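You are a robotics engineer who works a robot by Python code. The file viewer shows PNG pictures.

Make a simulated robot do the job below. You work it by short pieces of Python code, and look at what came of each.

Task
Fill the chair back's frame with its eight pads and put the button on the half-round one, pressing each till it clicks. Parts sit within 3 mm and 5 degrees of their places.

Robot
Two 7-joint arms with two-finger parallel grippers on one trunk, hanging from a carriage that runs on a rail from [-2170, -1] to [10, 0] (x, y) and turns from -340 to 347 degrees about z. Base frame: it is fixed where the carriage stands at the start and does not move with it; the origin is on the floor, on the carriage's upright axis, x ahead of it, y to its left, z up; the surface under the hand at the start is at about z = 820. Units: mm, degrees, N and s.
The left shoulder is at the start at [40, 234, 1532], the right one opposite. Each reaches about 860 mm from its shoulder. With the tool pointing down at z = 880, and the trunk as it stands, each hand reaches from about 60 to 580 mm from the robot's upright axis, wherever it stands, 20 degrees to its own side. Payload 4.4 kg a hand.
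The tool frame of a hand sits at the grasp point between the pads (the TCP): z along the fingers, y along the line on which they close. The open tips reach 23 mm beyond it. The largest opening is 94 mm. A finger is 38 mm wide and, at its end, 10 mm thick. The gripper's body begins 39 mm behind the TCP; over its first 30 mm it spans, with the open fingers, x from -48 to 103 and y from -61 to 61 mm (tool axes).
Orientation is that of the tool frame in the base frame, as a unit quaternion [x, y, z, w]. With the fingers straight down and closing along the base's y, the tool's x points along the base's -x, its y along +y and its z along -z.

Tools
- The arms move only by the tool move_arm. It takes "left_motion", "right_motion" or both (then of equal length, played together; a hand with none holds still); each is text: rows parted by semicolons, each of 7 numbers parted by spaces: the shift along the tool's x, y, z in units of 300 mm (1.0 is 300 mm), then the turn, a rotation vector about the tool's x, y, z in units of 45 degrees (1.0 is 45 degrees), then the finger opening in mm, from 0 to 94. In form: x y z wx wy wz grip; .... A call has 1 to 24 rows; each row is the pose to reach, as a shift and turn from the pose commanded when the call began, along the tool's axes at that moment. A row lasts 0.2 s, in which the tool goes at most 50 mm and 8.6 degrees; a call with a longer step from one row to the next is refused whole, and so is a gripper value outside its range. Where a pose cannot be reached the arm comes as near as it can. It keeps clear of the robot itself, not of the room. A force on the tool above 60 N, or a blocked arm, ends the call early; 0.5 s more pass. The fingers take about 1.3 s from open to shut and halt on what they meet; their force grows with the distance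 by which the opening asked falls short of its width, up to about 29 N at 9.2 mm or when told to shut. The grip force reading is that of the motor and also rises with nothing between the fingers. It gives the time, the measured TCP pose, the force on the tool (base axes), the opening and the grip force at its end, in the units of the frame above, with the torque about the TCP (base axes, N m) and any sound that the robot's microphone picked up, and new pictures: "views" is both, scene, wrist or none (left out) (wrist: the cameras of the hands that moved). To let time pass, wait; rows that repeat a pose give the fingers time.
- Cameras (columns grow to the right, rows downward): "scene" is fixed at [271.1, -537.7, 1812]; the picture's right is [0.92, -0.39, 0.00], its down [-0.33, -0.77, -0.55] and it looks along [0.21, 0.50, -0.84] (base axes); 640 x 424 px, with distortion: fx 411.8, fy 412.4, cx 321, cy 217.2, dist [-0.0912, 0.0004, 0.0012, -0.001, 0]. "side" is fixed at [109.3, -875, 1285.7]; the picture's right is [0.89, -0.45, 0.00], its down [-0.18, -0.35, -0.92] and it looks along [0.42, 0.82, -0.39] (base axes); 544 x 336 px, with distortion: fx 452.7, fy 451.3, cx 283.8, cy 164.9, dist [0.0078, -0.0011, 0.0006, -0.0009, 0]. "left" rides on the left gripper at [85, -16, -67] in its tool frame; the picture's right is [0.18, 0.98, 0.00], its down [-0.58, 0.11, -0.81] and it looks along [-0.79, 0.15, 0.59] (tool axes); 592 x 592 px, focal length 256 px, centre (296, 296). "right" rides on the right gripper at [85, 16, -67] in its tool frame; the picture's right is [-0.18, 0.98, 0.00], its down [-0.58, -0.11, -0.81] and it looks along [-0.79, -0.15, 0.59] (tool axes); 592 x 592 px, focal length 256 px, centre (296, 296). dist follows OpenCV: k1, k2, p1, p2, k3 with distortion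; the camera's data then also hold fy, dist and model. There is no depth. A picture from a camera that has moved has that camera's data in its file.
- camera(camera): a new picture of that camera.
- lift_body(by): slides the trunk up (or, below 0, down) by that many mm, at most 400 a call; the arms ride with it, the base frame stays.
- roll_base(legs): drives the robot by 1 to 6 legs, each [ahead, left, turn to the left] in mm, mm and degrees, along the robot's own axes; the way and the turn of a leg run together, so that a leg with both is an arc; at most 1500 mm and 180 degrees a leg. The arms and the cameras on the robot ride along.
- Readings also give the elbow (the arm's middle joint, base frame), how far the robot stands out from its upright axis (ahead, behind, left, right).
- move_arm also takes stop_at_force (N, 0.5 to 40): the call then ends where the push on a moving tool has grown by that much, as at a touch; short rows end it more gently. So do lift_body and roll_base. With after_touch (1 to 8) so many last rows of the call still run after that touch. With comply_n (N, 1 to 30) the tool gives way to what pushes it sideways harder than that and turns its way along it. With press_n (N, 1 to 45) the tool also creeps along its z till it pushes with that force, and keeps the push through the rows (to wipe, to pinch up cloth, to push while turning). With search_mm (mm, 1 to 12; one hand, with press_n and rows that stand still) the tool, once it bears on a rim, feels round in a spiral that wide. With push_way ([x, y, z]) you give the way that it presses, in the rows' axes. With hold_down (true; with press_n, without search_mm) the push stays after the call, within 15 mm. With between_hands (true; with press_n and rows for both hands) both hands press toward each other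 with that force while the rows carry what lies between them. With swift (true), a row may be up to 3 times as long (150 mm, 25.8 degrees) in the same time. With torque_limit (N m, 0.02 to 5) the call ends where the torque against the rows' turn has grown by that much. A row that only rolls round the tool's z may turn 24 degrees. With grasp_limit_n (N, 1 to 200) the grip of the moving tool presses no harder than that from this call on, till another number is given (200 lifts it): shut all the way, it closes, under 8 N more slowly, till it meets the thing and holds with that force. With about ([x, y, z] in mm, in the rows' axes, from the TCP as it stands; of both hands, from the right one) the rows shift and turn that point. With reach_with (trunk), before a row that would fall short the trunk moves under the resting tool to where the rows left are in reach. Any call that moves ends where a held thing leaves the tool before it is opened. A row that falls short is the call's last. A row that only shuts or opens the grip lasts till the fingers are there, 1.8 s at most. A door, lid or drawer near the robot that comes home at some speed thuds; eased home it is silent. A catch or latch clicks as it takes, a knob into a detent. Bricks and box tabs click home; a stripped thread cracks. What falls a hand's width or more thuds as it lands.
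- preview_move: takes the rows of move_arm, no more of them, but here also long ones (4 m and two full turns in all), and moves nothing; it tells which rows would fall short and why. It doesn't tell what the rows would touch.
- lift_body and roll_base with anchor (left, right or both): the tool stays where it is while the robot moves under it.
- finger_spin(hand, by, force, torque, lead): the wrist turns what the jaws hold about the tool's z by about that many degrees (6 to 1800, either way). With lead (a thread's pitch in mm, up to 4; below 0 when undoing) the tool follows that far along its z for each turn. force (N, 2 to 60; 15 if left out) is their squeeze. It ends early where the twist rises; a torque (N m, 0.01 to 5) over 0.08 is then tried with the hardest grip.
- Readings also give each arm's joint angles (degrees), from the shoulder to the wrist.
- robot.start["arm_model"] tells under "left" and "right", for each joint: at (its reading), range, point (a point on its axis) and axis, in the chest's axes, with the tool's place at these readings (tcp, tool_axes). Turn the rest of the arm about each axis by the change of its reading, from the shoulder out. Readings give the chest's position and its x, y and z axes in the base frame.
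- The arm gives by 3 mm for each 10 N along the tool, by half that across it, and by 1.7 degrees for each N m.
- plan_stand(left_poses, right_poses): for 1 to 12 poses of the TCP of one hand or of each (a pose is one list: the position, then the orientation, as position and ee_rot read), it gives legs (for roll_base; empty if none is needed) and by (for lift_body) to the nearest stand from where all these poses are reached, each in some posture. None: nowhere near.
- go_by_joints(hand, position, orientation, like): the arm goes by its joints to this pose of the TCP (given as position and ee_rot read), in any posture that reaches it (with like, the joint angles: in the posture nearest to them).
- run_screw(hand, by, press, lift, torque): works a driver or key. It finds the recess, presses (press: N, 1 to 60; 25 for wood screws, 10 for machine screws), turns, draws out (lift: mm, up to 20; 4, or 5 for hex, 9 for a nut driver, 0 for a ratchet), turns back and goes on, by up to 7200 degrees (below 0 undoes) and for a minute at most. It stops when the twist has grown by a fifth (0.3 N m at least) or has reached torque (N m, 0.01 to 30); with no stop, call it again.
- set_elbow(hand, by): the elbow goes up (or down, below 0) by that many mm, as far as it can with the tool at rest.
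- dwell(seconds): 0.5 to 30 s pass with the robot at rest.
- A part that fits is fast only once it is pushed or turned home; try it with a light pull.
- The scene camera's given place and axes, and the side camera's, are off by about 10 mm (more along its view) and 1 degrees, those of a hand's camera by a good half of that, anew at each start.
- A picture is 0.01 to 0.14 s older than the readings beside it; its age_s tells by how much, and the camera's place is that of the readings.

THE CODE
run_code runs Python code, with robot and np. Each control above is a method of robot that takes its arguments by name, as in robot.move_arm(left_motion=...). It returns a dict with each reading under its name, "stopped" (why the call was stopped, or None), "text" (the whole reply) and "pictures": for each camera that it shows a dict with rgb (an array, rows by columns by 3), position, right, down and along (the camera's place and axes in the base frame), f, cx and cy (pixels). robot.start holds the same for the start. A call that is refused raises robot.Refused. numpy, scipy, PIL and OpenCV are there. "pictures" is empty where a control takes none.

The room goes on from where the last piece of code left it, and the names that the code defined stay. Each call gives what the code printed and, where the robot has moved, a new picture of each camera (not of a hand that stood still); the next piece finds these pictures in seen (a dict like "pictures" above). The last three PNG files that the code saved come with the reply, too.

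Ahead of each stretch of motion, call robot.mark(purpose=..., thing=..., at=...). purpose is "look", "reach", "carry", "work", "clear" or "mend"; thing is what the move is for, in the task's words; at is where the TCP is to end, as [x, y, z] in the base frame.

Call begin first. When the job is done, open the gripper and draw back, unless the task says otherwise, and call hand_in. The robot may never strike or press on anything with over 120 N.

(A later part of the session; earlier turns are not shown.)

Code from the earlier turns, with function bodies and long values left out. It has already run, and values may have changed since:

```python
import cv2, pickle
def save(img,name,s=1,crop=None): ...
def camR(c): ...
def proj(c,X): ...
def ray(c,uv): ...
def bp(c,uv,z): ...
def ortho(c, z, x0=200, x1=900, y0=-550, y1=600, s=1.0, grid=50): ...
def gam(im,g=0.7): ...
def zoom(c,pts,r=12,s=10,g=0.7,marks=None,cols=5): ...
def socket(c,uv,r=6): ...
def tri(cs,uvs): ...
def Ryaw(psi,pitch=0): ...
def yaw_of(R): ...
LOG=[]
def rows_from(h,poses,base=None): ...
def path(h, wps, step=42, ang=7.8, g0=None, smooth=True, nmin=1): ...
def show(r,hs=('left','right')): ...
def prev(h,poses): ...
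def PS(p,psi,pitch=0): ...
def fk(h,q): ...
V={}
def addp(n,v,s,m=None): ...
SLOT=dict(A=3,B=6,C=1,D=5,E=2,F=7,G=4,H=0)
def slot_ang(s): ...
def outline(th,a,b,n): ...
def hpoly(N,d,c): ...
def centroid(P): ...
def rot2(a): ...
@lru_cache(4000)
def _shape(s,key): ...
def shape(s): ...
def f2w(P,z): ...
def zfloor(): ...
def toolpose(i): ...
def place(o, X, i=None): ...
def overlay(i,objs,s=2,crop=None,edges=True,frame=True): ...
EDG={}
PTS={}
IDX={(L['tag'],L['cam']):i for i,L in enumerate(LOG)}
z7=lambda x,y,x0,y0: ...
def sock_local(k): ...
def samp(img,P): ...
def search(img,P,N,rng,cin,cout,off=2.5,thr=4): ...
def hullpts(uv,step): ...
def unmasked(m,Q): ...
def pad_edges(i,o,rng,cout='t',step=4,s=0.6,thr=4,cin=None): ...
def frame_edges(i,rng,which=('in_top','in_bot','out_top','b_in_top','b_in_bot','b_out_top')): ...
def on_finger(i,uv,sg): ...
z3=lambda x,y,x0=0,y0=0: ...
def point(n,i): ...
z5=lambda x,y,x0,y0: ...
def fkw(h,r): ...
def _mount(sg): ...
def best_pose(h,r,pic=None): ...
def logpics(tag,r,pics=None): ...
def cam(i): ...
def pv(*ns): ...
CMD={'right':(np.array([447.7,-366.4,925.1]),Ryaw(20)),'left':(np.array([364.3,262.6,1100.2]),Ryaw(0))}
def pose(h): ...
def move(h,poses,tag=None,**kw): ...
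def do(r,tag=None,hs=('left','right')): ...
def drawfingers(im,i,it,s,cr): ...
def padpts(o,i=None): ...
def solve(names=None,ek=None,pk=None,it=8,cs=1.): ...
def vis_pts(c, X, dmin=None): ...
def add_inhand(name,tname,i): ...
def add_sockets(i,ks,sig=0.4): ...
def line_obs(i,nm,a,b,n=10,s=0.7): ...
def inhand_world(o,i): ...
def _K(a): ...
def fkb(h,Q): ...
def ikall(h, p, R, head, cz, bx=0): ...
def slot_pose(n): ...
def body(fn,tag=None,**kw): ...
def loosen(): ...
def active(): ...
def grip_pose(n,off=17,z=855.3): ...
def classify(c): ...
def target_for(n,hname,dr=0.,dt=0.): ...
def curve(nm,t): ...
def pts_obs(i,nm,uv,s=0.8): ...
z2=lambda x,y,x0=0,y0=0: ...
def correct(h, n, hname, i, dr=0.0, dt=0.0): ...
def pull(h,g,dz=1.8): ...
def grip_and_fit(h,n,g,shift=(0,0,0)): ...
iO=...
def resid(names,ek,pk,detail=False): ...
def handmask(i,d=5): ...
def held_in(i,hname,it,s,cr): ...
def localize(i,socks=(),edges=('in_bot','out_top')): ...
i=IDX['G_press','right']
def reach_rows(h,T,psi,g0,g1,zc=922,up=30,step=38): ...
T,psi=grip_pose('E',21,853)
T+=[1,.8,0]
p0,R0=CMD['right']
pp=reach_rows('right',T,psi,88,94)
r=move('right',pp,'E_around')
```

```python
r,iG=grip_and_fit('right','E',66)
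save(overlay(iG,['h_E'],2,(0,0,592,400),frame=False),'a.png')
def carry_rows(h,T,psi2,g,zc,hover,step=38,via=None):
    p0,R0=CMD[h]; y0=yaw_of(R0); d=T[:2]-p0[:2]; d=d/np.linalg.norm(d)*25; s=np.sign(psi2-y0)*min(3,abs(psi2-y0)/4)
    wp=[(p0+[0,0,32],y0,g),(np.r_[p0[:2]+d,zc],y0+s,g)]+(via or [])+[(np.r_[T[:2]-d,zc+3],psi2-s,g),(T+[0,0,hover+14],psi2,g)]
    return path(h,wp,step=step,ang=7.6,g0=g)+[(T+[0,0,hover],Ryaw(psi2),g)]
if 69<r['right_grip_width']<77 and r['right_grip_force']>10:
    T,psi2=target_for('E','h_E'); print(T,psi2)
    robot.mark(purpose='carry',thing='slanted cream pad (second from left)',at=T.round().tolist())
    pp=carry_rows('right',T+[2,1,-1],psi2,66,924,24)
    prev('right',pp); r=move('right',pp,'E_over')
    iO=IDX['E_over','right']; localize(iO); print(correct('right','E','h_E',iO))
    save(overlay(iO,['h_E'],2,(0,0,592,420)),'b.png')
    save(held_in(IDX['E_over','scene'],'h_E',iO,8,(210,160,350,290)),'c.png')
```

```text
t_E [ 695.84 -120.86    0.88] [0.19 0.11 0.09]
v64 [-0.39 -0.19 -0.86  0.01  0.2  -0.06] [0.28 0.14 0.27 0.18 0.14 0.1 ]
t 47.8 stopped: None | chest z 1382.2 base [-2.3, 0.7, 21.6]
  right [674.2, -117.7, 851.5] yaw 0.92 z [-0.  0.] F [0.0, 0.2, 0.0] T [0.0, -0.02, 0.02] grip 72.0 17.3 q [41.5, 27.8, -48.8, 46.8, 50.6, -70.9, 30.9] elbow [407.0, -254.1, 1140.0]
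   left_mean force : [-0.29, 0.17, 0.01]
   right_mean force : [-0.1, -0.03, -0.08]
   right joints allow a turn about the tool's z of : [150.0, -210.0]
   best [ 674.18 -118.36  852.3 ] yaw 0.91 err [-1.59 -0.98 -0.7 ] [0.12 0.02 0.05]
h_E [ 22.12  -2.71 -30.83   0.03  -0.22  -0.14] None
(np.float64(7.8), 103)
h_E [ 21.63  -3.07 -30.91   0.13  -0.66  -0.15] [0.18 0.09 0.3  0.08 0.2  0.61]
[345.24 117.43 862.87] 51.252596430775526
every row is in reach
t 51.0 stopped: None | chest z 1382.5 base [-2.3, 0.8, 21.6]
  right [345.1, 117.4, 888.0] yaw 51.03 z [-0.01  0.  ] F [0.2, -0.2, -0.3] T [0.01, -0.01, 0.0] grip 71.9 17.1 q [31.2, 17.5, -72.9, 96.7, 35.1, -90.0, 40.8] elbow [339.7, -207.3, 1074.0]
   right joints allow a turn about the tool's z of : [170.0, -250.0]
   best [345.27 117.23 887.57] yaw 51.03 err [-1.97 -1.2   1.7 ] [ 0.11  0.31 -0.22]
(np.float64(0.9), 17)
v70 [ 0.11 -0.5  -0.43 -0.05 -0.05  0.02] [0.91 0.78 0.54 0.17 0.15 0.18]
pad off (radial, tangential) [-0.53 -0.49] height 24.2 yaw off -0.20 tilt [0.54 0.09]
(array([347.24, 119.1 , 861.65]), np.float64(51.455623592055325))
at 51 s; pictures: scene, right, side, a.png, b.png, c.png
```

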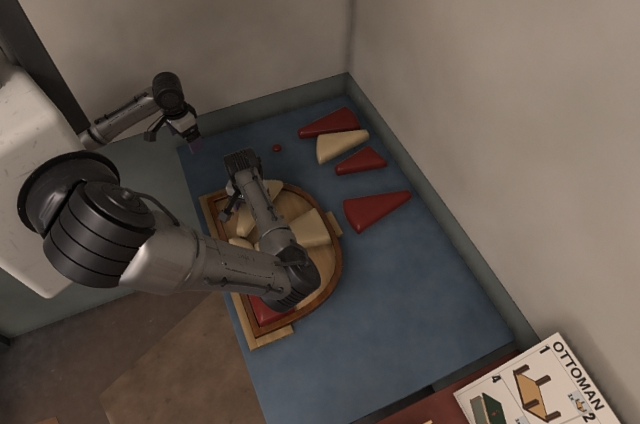

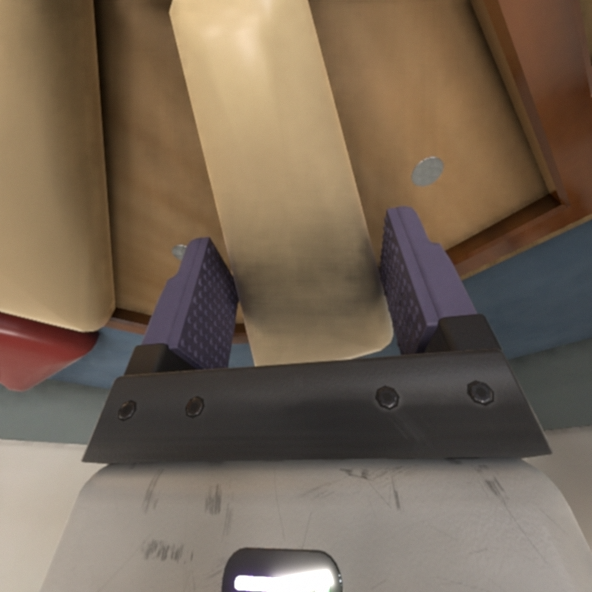

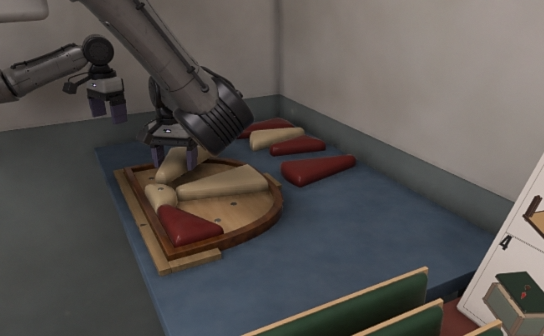

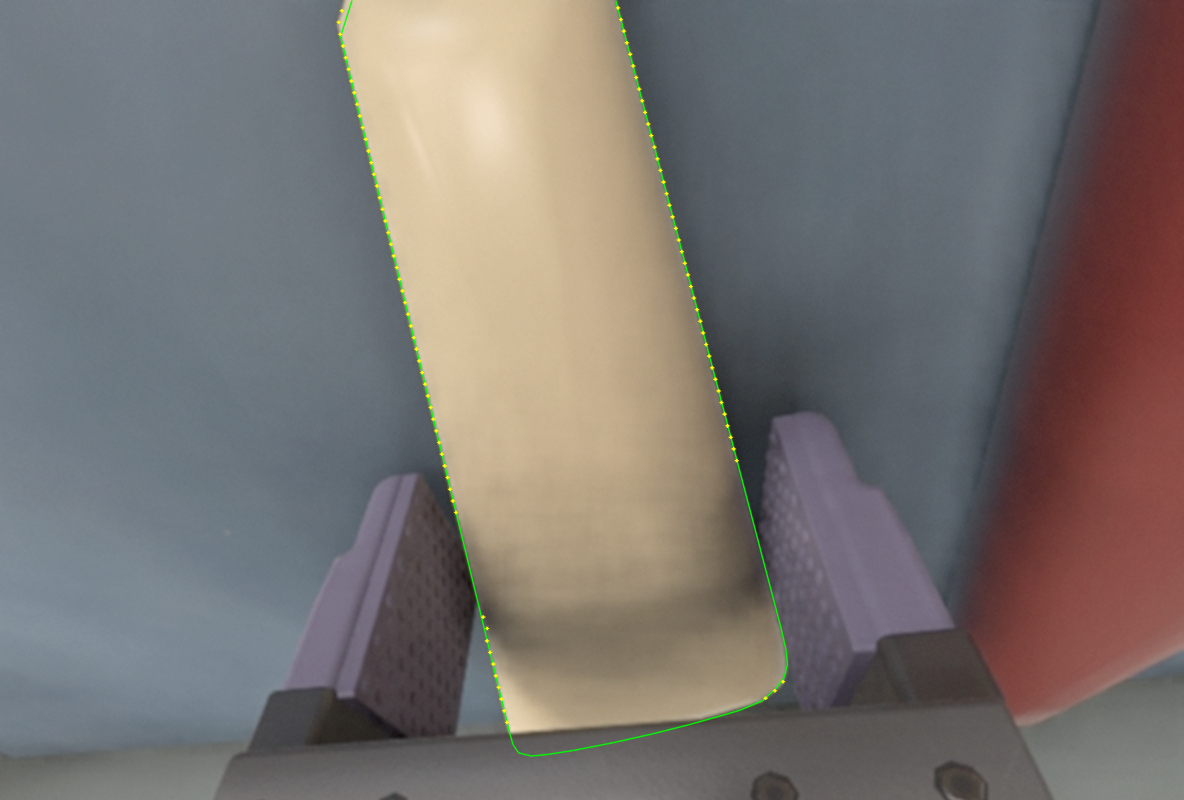

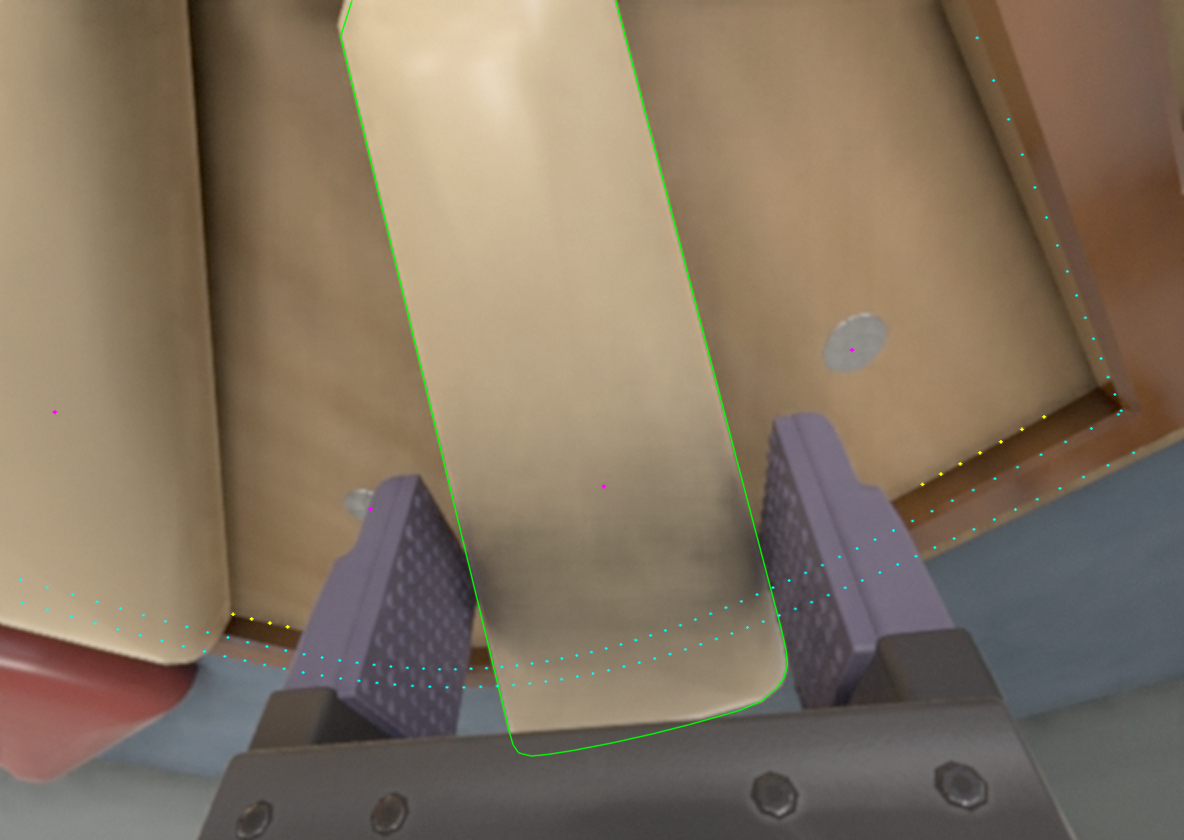

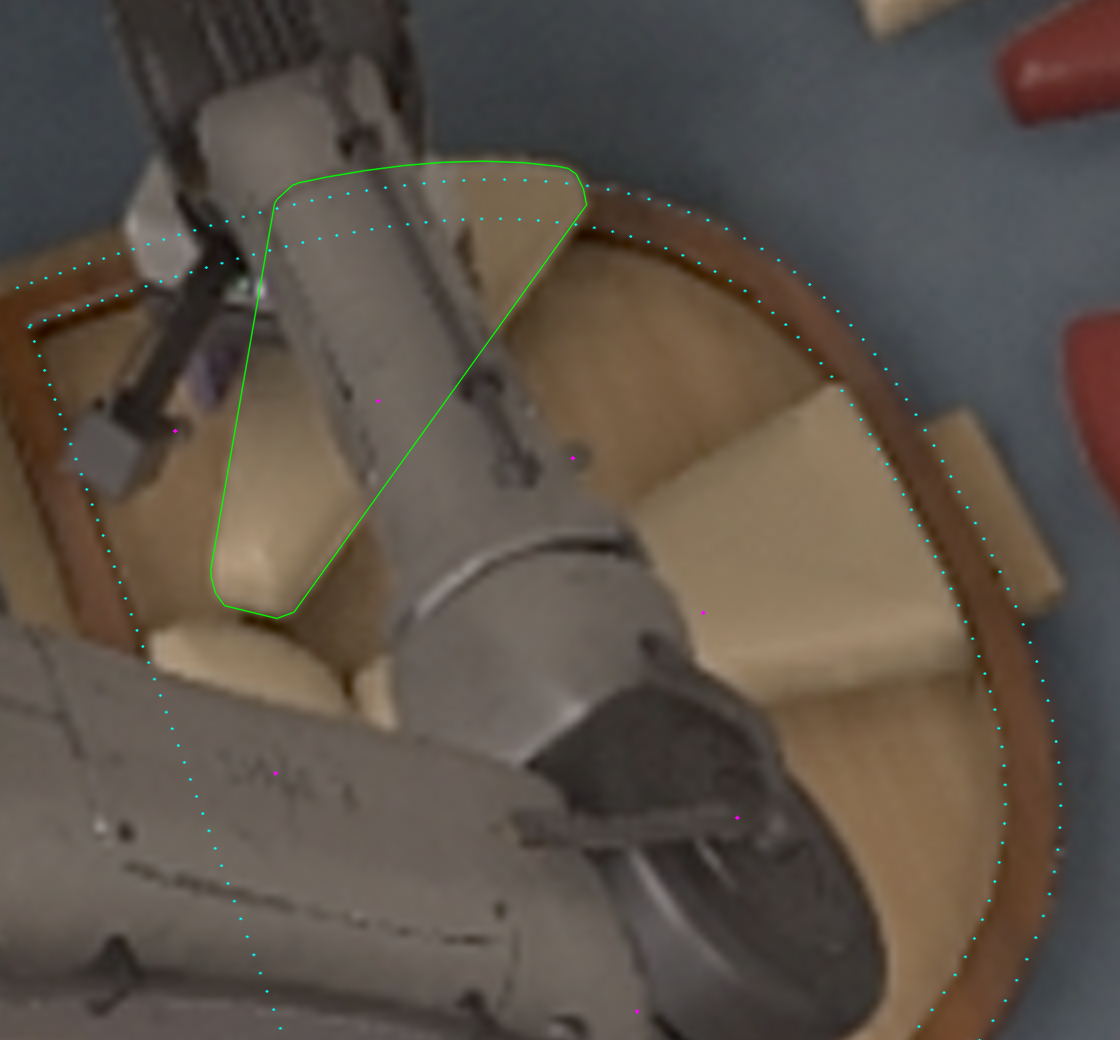

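```python
add_sockets(iO,[1]); line_obs(iO,'b_in_bot',z2(942,3),z2(1098,384),8)
print(solve([f'v{iO}'],[k for k in EDG if k[0]==iO],[k for k in PTS if k[0]==iO],it=15,cs=3)); pv(f'v{iO}')
d=resid([],[k for k in EDG if k[0]==iO],[k for k in PTS if k[0]==iO],True); print(d)
print(correct('right','E','h_E',iO))
addp('f_G',slot_pose('G')-[1.5,0,0],[2,2,1])
save(overlay(iO,['h_E','f_G'],4,(300,0,592,330)),'a.png'); save(overlay(iO,['h_E','f_G'],4,(0,100,300,380)),'b.png')
def sub_shift(i0,i1,box):
    a=cv2.cvtColor(LOG[i0]['pic']['rgb'],cv2.COLOR_RGB2GRAY)[box[1]:box[3],box[0]:box[2]].astype(np.float32)
    b=cv2.cvtColor(LOG[i1]['pic']['rgb'],cv2.COLOR_RGB2GRAY)[box[1]:box[3],box[0]:box[2]].astype(np.float32)
    cc,W=cv2.findTransformECC(a,b,np.eye(2,3,dtype=np.float32),cv2.MOTION_TRANSLATION,(3,100,1e-6),None,1); return round(cc,3),W[:,2]
for tag in('F_around','G_over','E_around','E_over'):
    print(tag,'side s6',sub_shift(3,IDX[tag,'side'],(209,215,226,224)),'side s5',sub_shift(3,IDX[tag,'side'],(225,199,242,208)),'side button',sub_shift(3,IDX[tag,'side'],(150,262,175,282)),'scene button',sub_shift(4,IDX[tag,'scene'],(266,138,288,158)))
```

```text
sock 1 [425.54 174.53] [427.01 171.12]
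(np.float64(19.7), 27)
v70 [ 1.11 -0.11 -0.05 -0.19  0.14 -0.04] [0.21 0.42 0.33 0.15 0.13 0.13]
{(70, 's1'): array([-0.4 ,  1.12]), (70, 'in_bot'): array([0.54, 0.44, 0.22, 0.01, 0.84, 0.76, 1.  , 0.96, 1.26, 1.  , 1.04]), (70, 'b_in_bot'): array([0.41, 0.43, 0.45, 0.46, 0.48, 0.5 , 0.52, 0.53])}
pad off (radial, tangential) [ 0.27 -1.02] height 24.5 yaw off -0.27 tilt [0.32 0.16]
(array([346.35, 118.79, 861.36]), np.float64(51.51989794286012))
F_around side s6 (0.99, array([-0.01,  0.01], dtype=float32)) side s5 (0.99, array([ 0.04, -0.05], dtype=float32)) side button (0.997, array([-0.01, -0.01], dtype=float32)) scene button (0.946, array([-0.11,  0.01], dtype=float32))
Traceback (most recent call last):
  File "code43", line 13, in <module>
    print(tag,'side s6',sub_shift(3,IDX[tag,'side'],(209,215,226,224)),'side s5',sub_shift(3,IDX[tag,'side'],(225,199,242,208)),'side button',sub_shift(3,IDX[tag,'side'],(150,262,175,282)),'scene button',sub_shift(4,IDX[tag,'scene'],(266,138,288,158)))
                        ~~~~~~~~~^^^^^^^^^^^^^^^^^^^^^^^^^^^^^^^^^^^^^
  File "code43", line 11, in sub_shift
    cc,W=cv2.findTransformECC(a,b,np.eye(2,3,dtype=np.float32),cv2.MOTION_TRANSLATION,(3,100,1e-6),None,1); return round(cc,3),W[:,2]
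         ~~~~~~~~~~~~~~~~~~~~^^^^^^^^^^^^^^^^^^^^^^^^^^^^^^^^^^^^^^^^^^^^^^^^^^^^^^^^^^^^^^^^^^^^^^^^^^^^^
cv2.error: OpenCV(4.12.0) /io/opencv/modules/video/src/ecc.cpp:589: error: (-7:Iterations do not converge) The algorithm stopped before its convergence. The correlation is going to be minimized. Images may be uncorrelated or non-overlapped in function 'findTransformECC'
at 51 s; pictures: a.png, b.png
```

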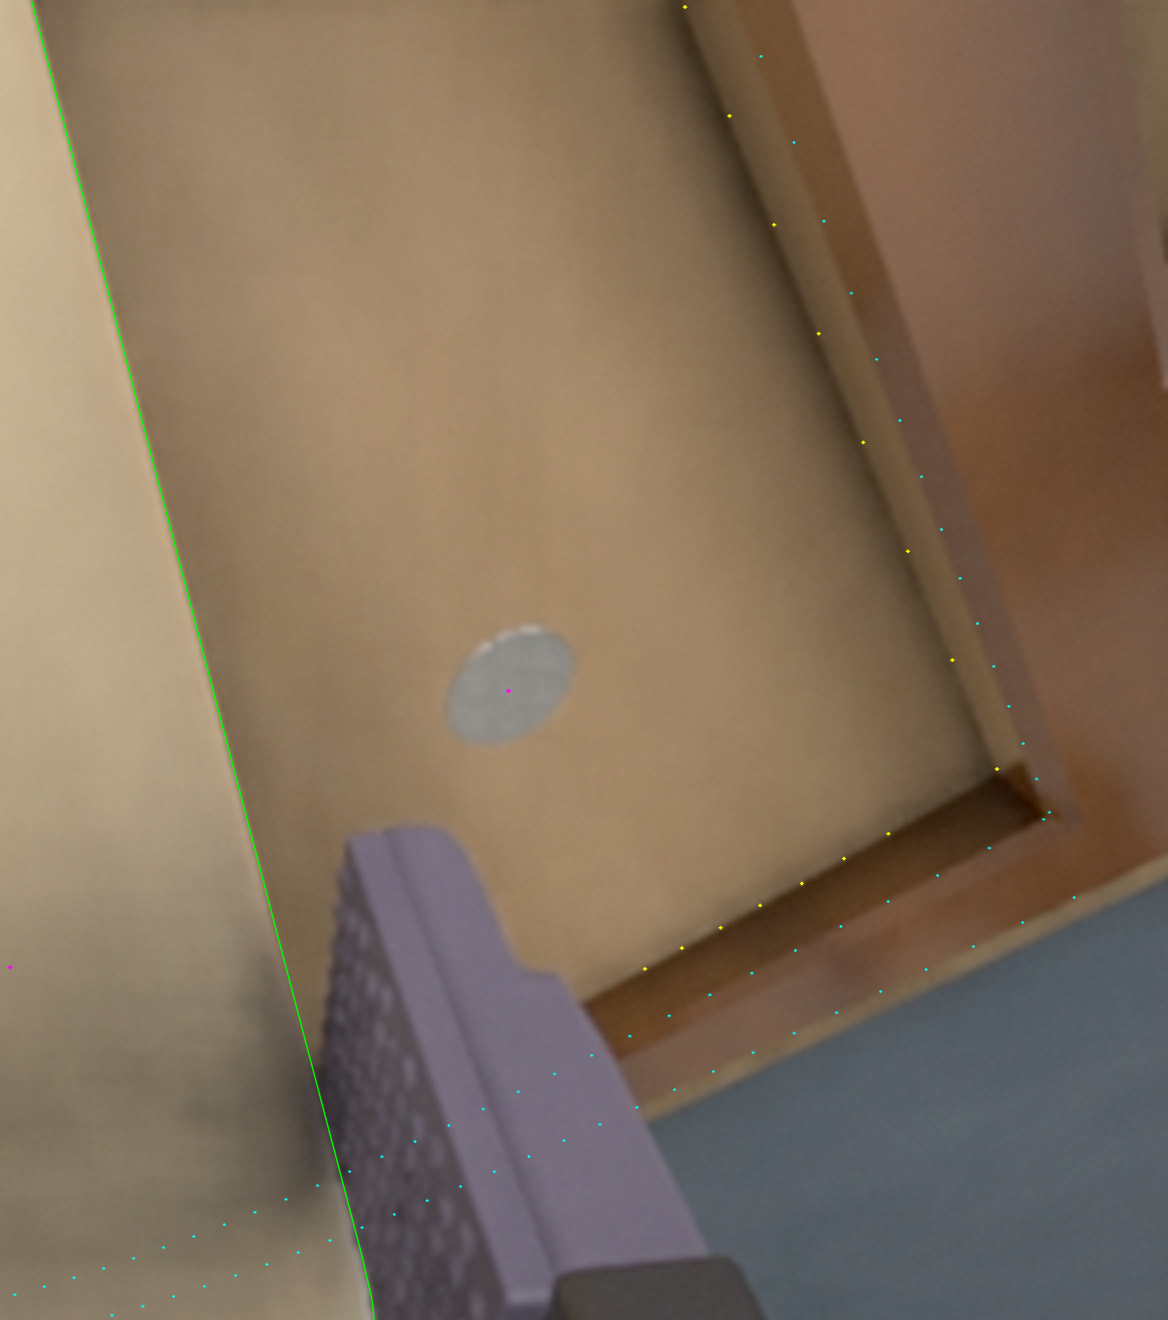

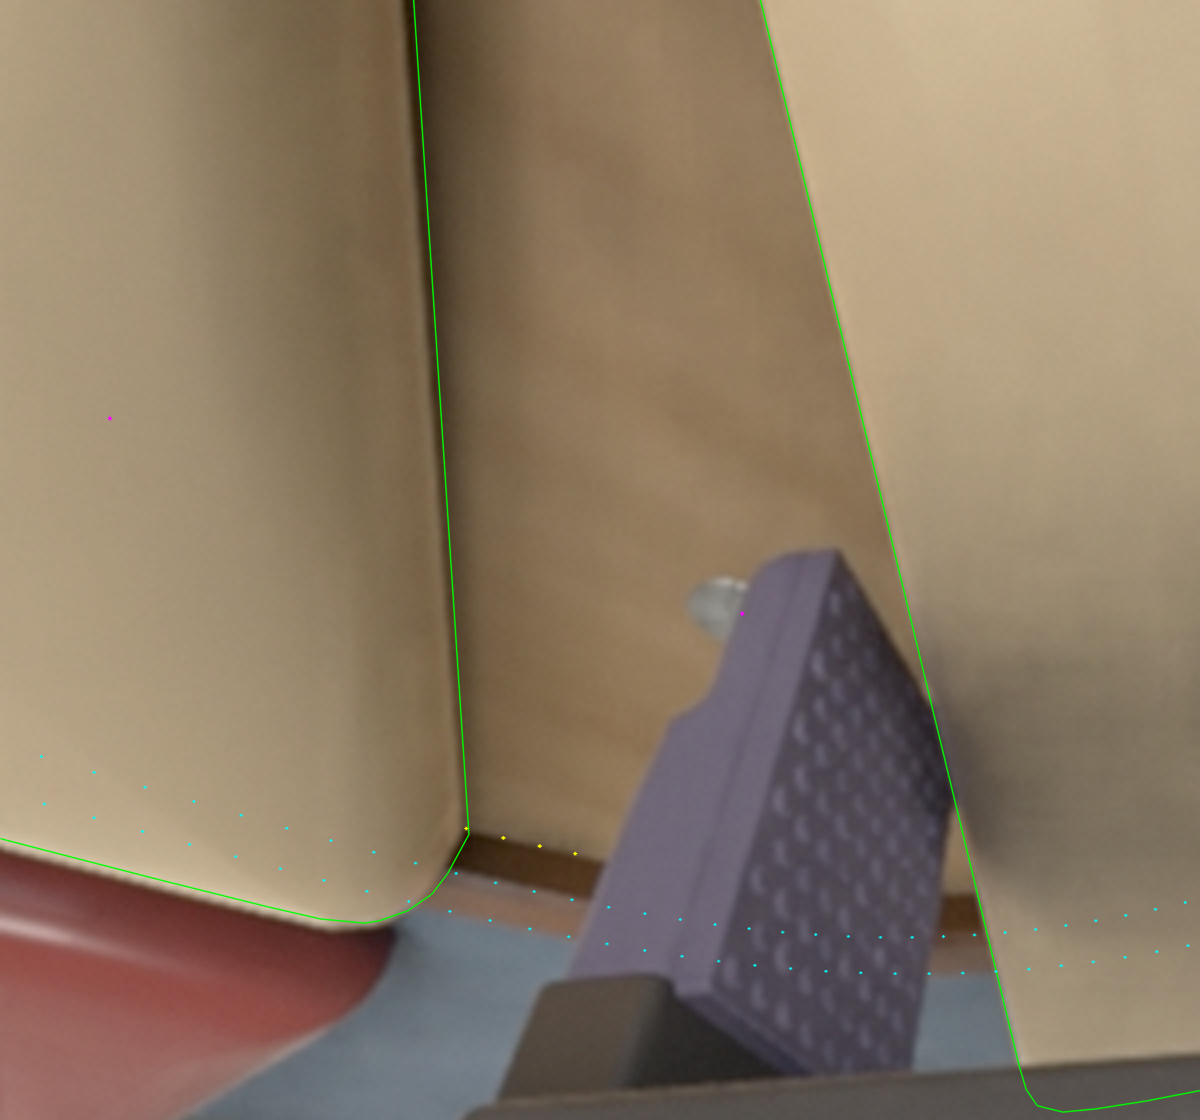

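```python
def frame_shift(tag):
    for nm,i0,c,box in(('s6',3,'side',(209,215,226,224)),('s5',3,'side',(225,199,242,208)),('corner',3,'side',(160,247,172,266)),('sc_rim',4,'scene',(200,192,216,206))):
        try: print(tag,nm,sub_shift(i0,IDX[tag,c],box),end='; ')
        except Exception: pass
    print()
for tag in('F_around','G_around','G_low','G_press','E_around','E_over'): frame_shift(tag)
T,psi=correct('right','E','h_E',iO,dr=-0.7)
r=move('right',[(T+[0,0,dz],Ryaw(psi),66) for dz in(14,7,4.5)],'E_low')
i=IDX['E_low','right']; localize(i,[1]); print(correct('right','E','h_E',i,dr=-0.7))
save(overlay(i,['h_E','f_G'],2,(0,0,592,420)),'b.png')
```

```text
F_around s6 (0.99, array([-0.01,  0.01], dtype=float32)); F_around s5 (0.99, array([ 0.04, -0.05], dtype=float32)); F_around corner (0.996, array([ 0.  , -0.01], dtype=float32)); F_around sc_rim (0.949, array([-0.1,  0. ], dtype=float32)); 
G_around s5 (0.977, array([ 0.01, -0.09], dtype=float32)); G_around corner (0.997, array([-0.01, -0.03], dtype=float32)); G_around sc_rim (0.963, array([-0.02, -0.03], dtype=float32)); 
G_low s5 (0.776, array([0.04, 0.01], dtype=float32)); G_low corner (0.998, array([-0.  , -0.01], dtype=float32)); G_low sc_rim (0.959, array([ 0.09, -0.12], dtype=float32)); 
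G_press s5 (0.778, array([0.03, 0.  ], dtype=float32)); G_press corner (0.998, array([ 0.  , -0.01], dtype=float32)); G_press sc_rim (0.959, array([ 0.07, -0.11], dtype=float32)); 
E_around s5 (0.877, array([ 0.05, -0.09], dtype=float32)); E_around corner (0.998, array([ 0.01, -0.01], dtype=float32)); E_around sc_rim (0.965, array([-0.05, -0.  ], dtype=float32)); 
E_over s5 (0.855, array([ 0.11, -0.09], dtype=float32)); E_over corner (0.998, array([ 0.01, -0.01], dtype=float32)); E_over sc_rim (0.949, array([-0.05,  0.01], dtype=float32)); 
pad off (radial, tangential) [ 0.27 -1.02] height 24.5 yaw off -0.27 tilt [0.32 0.16]
t 51.8 stopped: None | chest z 1382.7 base [-2.3, 0.7, 21.6]
  right [344.0, 118.1, 868.5] yaw 51.59 z [-0.01  0.  ] F [-0.8, -3.7, 8.1] T [0.12, 0.14, -0.03] grip 71.6 17.5 q [30.3, 17.2, -73.5, 94.1, 34.3, -87.3, 39.5] elbow [329.3, -208.3, 1069.4]
   right joints allow a turn about the tool's z of : [170.0, -250.0]
   best [343.67 117.35 868.9 ] yaw 51.58 err [-2.24 -0.89  3.03] [0.25 0.44 0.06]
sock 1 [433.26 199.21] [436.74 196.77]
(np.float64(4.5), 19)
v73 [ 1.49  0.41 -0.41 -0.11 -0.1  -0.02] [0.19 0.53 0.43 0.16 0.14 0.17]
pad off (radial, tangential) [0.17 0.58] height 5.6 yaw off 0.30 tilt [0.56 0.21]
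(array([345.75, 117.28, 860.3 ]), np.float64(51.21691038879046))
at 52 s; pictures: scene, right, side, b.png
```

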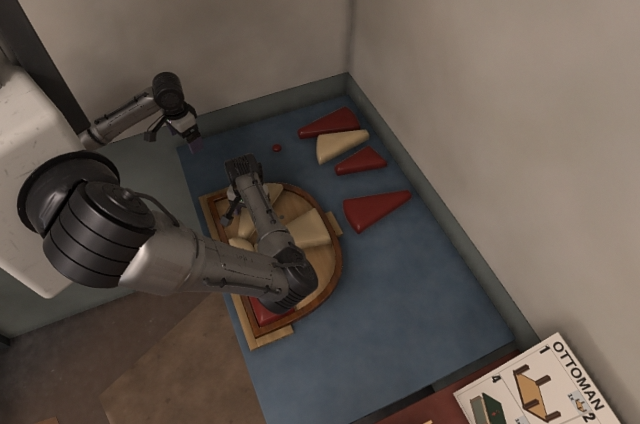

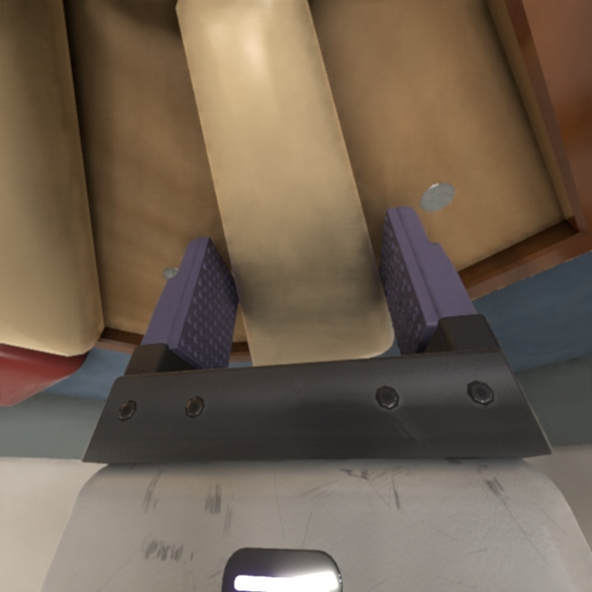

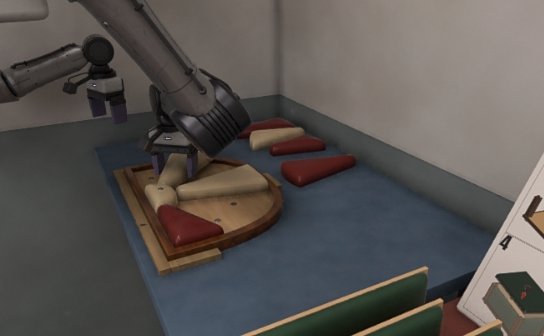

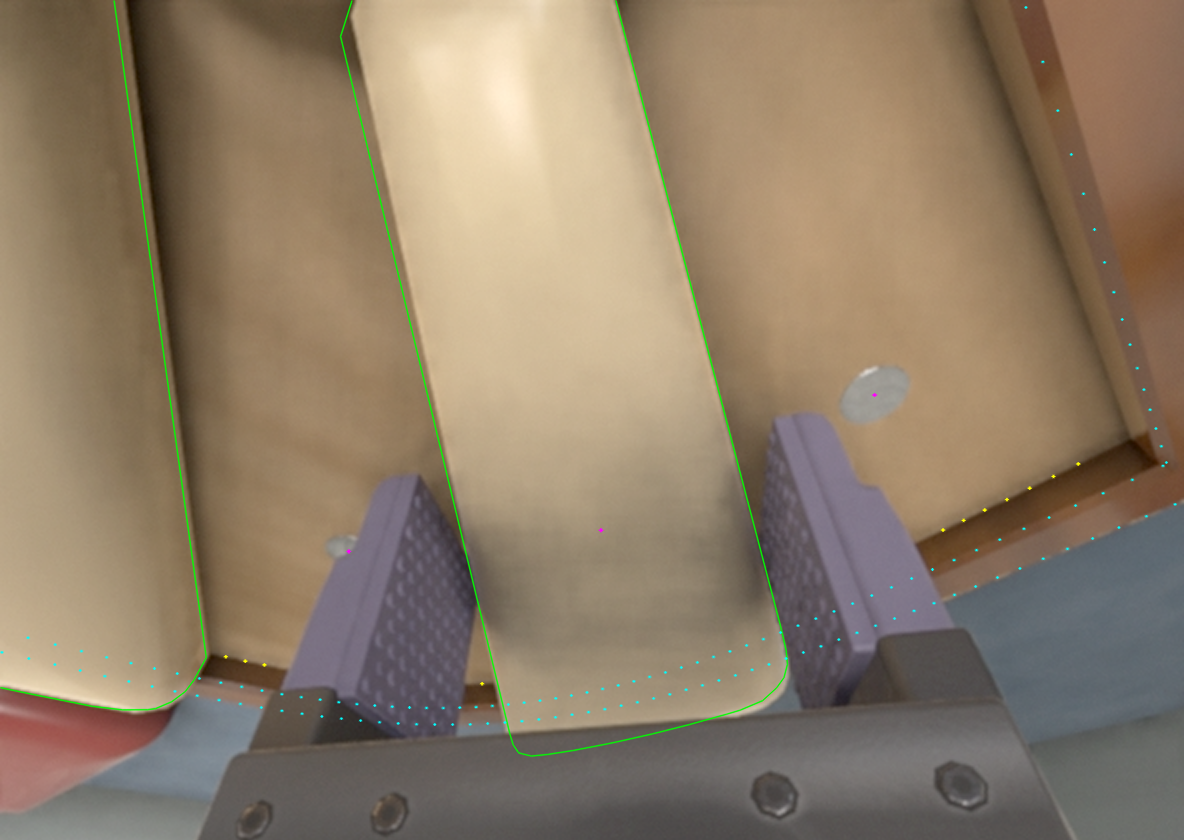

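```python
ALL='tcwr?'
def refit_hand(old,new,i,sig=(1,1,.7,2,3,1),rngs=(9,5,2.5)):
    addp(new,V[old],sig)
    for rng in rngs: pad_edges(i,new,rng,cout=ALL,cin=ALL,step=6,thr=2.5); s=solve([new],[(i,new)],[],it=20,cs=rng/2.5)
    print(s); pv(new)
refit_hand('h_E','h_E2',i)
line_obs(i,'b_in_bot',z2(975,3),z2(1130,437),8)
print(solve([f'v{i}'],[k for k in EDG if k[0]==i],[k for k in PTS if k[0]==i],it=15,cs=2)); pv(f'v{i}')
print(correct('right','E','h_E2',i,dr=-1.5))
def clear_rim(X):
    P=(X[:,:2]-V['frame'][:2])@rot2(V['frame'][2]); th=np.arctan2(P[:,1],P[:,0]); Q,N=outline(th,*V['out']); return ((Q-P)*N).sum(1)
P=shape(2)[2]; X=place('h_E2',np.c_[P,0*P[:,0]],i); print(np.c_[P,clear_rim(X),X[:,2]-zfloor()])
save(overlay(i,['h_E2'],2,(0,0,592,420)),'b.png')
save(held_in(IDX['E_low','scene'],'h_E2',i,10,(210,165,320,265)),'c.png')
```

```text
(np.float64(7.6), 109)
h_E2 [ 22.58  -3.04 -30.58   0.08  -3.58   0.21] [0.17 0.1  0.37 0.07 0.28 0.88]
(np.float64(28.0), 130)
v73 [ 1.21 -0.89  0.78 -0.18  0.14  0.  ] [0.17 0.41 0.3  0.15 0.12 0.12]
pad off (radial, tangential) [-0.18  0.09] height 7.0 yaw off 0.25 tilt [3.27 0.71]
(array([345.1 , 117.22, 858.86]), np.float64(51.27418440706909))
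[[  43.42   50.14    4.31   10.1 ]
 [-102.94   16.73  146.96    1.33]
 [-106.66   12.06  154.83    1.06]
 [-106.66   -6.04  182.5     0.83]
 [-102.94  -10.71  184.92    0.99]
 [  80.42  -52.56    3.11   10.94]
 [  83.28  -50.22    0.15   11.14]
 [  83.18  -46.59    0.02   11.18]
 [  81.34  -32.      0.07   11.25]
 [  78.22  -17.72    0.12   11.25]
 [  74.03   -3.9     0.17   11.18]
 [  69.      9.39    0.22   11.06]
 [  63.31   22.11    0.27   10.89]
 [  57.14   34.24    0.32   10.69]
 [  50.62   45.8     0.37   10.46]
 [  49.54   47.57    0.4    10.42]]
at 52 s; pictures: b.png, c.png
```

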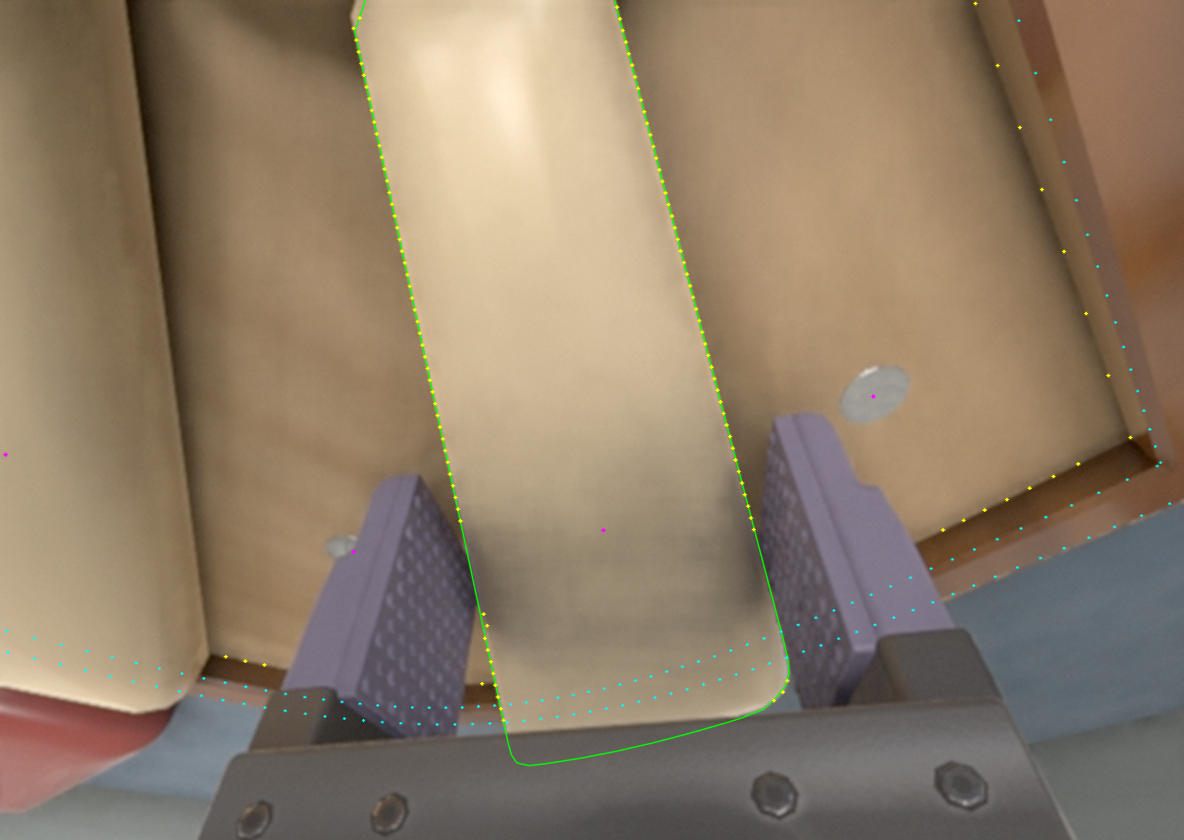

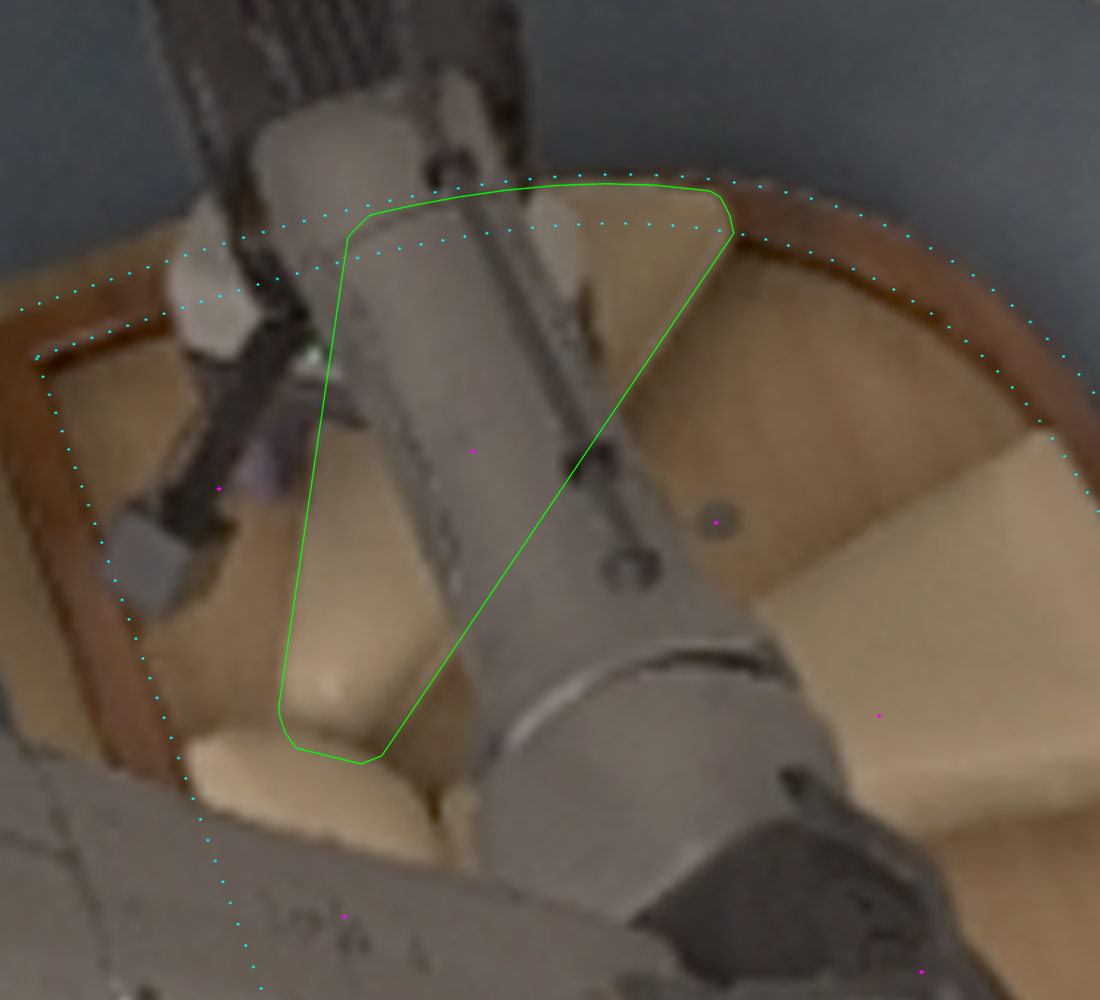

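```python
p0,R0=CMD['right']; Tn=p0+[-1.0,-1.7,0]; psi=51.3
robot.mark(purpose='mend',thing='slanted cream pad (second from left)',at=[344,116,864])
r=move('right',[(Tn+[0,0,3],Ryaw(psi),66),(Tn+[0,0,1.5],Ryaw(psi),66),(Tn+[0,0,-1.5],Ryaw(psi),66)],'E_low2')
i=IDX['E_low2','right']; localize(i,[1]); refit_hand('h_E2','h_E3',i); print(correct('right','E','h_E3',i,dr=-1.5))
X=place('h_E3',np.c_[P,0*P[:,0]],i); print(np.c_[P,clear_rim(X),X[:,2]-zfloor()][[2,3,6,10,15]])
save(overlay(i,['h_E3'],2,(0,0,592,420)),'b.png')
```

```text
t 52.7 stopped: None | chest z 1382.5 base [-2.3, 0.7, 21.6]
  right [343.5, 116.1, 865.2] yaw 51.44 z [-0.  0.] F [1.2, -0.4, 0.9] T [-0.02, -0.02, 0.01] grip 71.6 16.9 q [30.2, 17.1, -73.6, 93.7, 33.9, -87.1, 39.5] elbow [330.2, -208.3, 1068.8]
   right joints allow a turn about the tool's z of : [170.0, -250.0]
   best [343.42 115.81 865.81] yaw 51.47 err [-1.49 -0.73  1.45] [0.03 0.17 0.17]
sock 1 [437.54 205.99] [440.92 203.65]
(np.float64(6.3), 19)
v76 [ 1.48  0.73 -0.86 -0.09 -0.02 -0.05] [0.19 0.56 0.44 0.16 0.14 0.17]
(np.float64(9.5), 110)
h_E3 [ 21.83  -3.09 -31.06   0.14  -1.37   0.3 ] [0.17 0.09 0.35 0.07 0.23 0.76]
pad off (radial, tangential) [-0.78 -0.21] height 1.9 yaw off 0.18 tilt [1.23 0.38]
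(array([344.25, 116.15, 862.48]), np.float64(51.12250393013445))
[[-106.66   12.06  155.6    -0.32]
 [-106.66   -6.04  183.74   -0.44]
 [  83.28  -50.22    0.74    3.33]
 [  74.03   -3.9     0.76    3.44]
 [  49.54   47.57    0.96    3.26]]
at 53 s; pictures: scene, right, side, b.png
```

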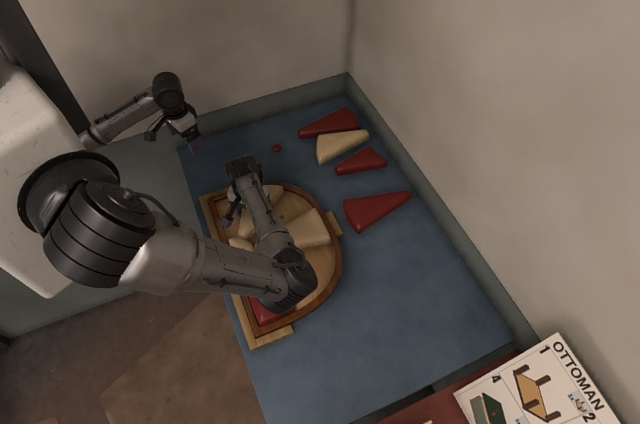

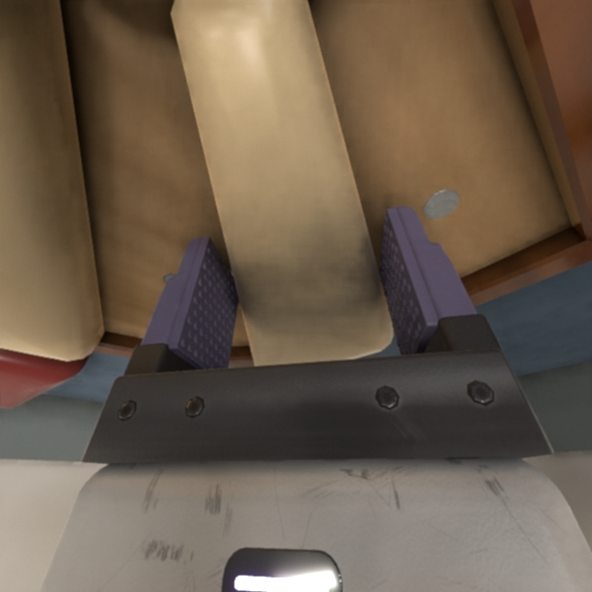

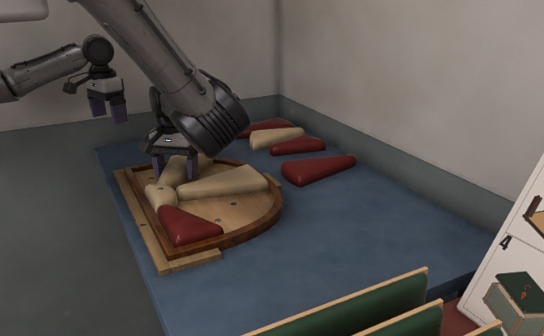

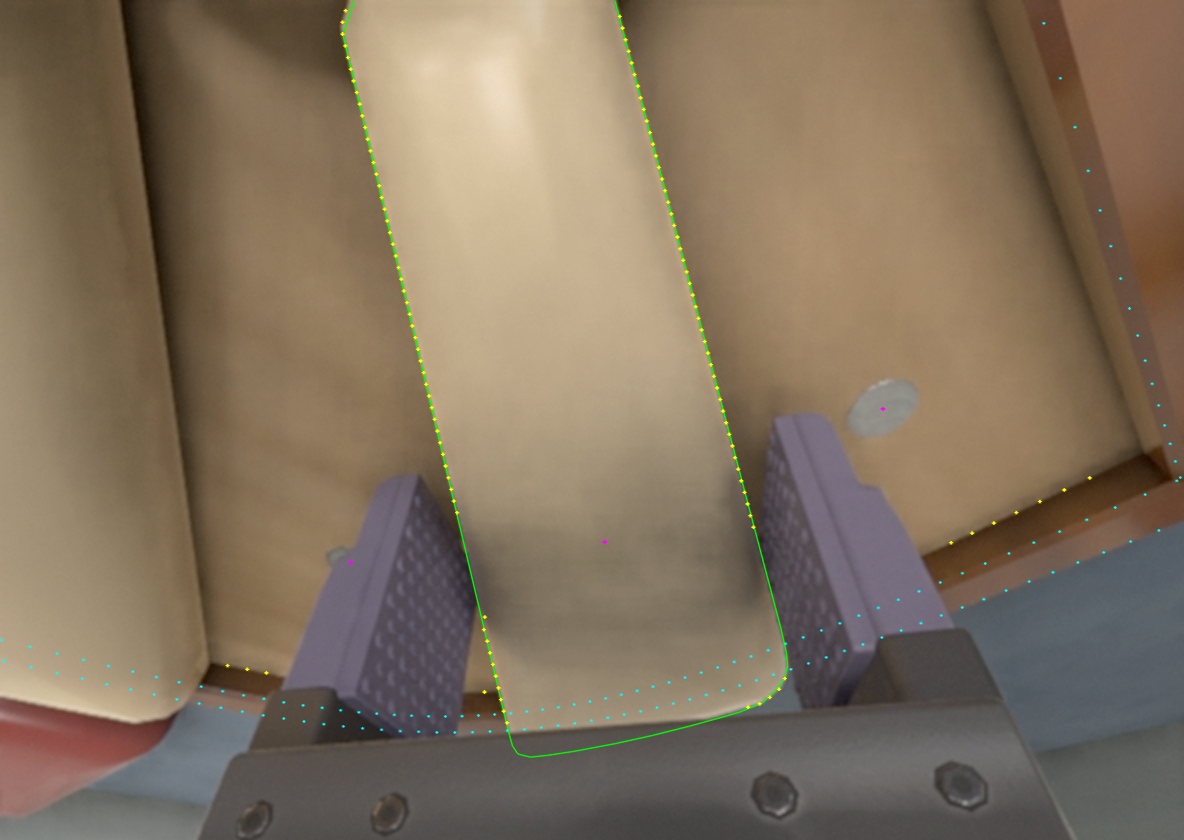

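```python
T=np.array([344.6,116.3,862.5])
robot.mark(purpose='work',thing='slanted cream pad (second from left)',at=T.round().tolist())
r=move('right',[(T+[0,0,dz],Ryaw(51.2),66) for dz in(-0.5,-3)],'E_press')
i=IDX['E_press','right']; localize(i,[1]); refit_hand('h_E3','h_E4',i); print(correct('right','E','h_E4',i))
if 'snap' in str(r.get('heard')): ok=pull('right',66,3.2)
```

```text
t 53.4 stopped: None | chest z 1382.7 base [-2.3, 0.7, 21.6]
  right [344.0, 115.6, 863.2] yaw 51.34 z [0.   0.01] F [-0.3, 0.0, 9.7] T [0.1, -0.13, 0.17] grip 71.6 16.5 q [29.9, 17.2, -73.7, 93.7, 33.4, -86.6, 39.6] elbow [330.9, -209.4, 1069.3]
   right joints allow a turn about the tool's z of : [170.0, -250.0]
   heard : snap
   best [343.68 115.45 864.18] yaw 51.38 err [-0.92 -0.85  4.68] [ 0.37 -0.15  0.18]
sock 1 [440.09 207.77] [443.79 204.87]
(np.float64(7.0), 20)
v79 [ 1.64  0.75 -0.61 -0.1  -0.05 -0.04] [0.19 0.57 0.44 0.16 0.13 0.17]
(np.float64(7.0), 109)
h_E4 [ 21.42  -3.09 -31.42   0.28  -0.79   0.89] [0.12 0.09 0.33 0.08 0.19 0.76]
pad off (radial, tangential) [-0.93 -0.82] height 0.3 yaw off 0.23 tilt [1.12 0.89]
(array([344.48, 117.6 , 859.18]), np.float64(50.965638580060485))
t 54.1 stopped: None | chest z 1382.4 base [-2.3, 0.7, 21.6]
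  right [342.7, 114.9, 866.3] yaw 51.08 z [-0.  0.] F [1.4, -0.6, 0.0] T [0.02, -0.01, 0.01] grip 71.5 16.9 q [29.9, 17.3, -73.5, 94.0, 33.7, -87.2, 40.0] elbow [328.9, -209.5, 1068.9]
   right joints allow a turn about the tool's z of : [170.0, -250.0]
   heard : pop
   best [342.39 114.61 865.99] yaw 51.01 err [-2.21 -1.69  0.38] [ 0.11  0.2  -0.19]
pull 0.0 rise 2.2
at 54 s; pictures: scene, side
```

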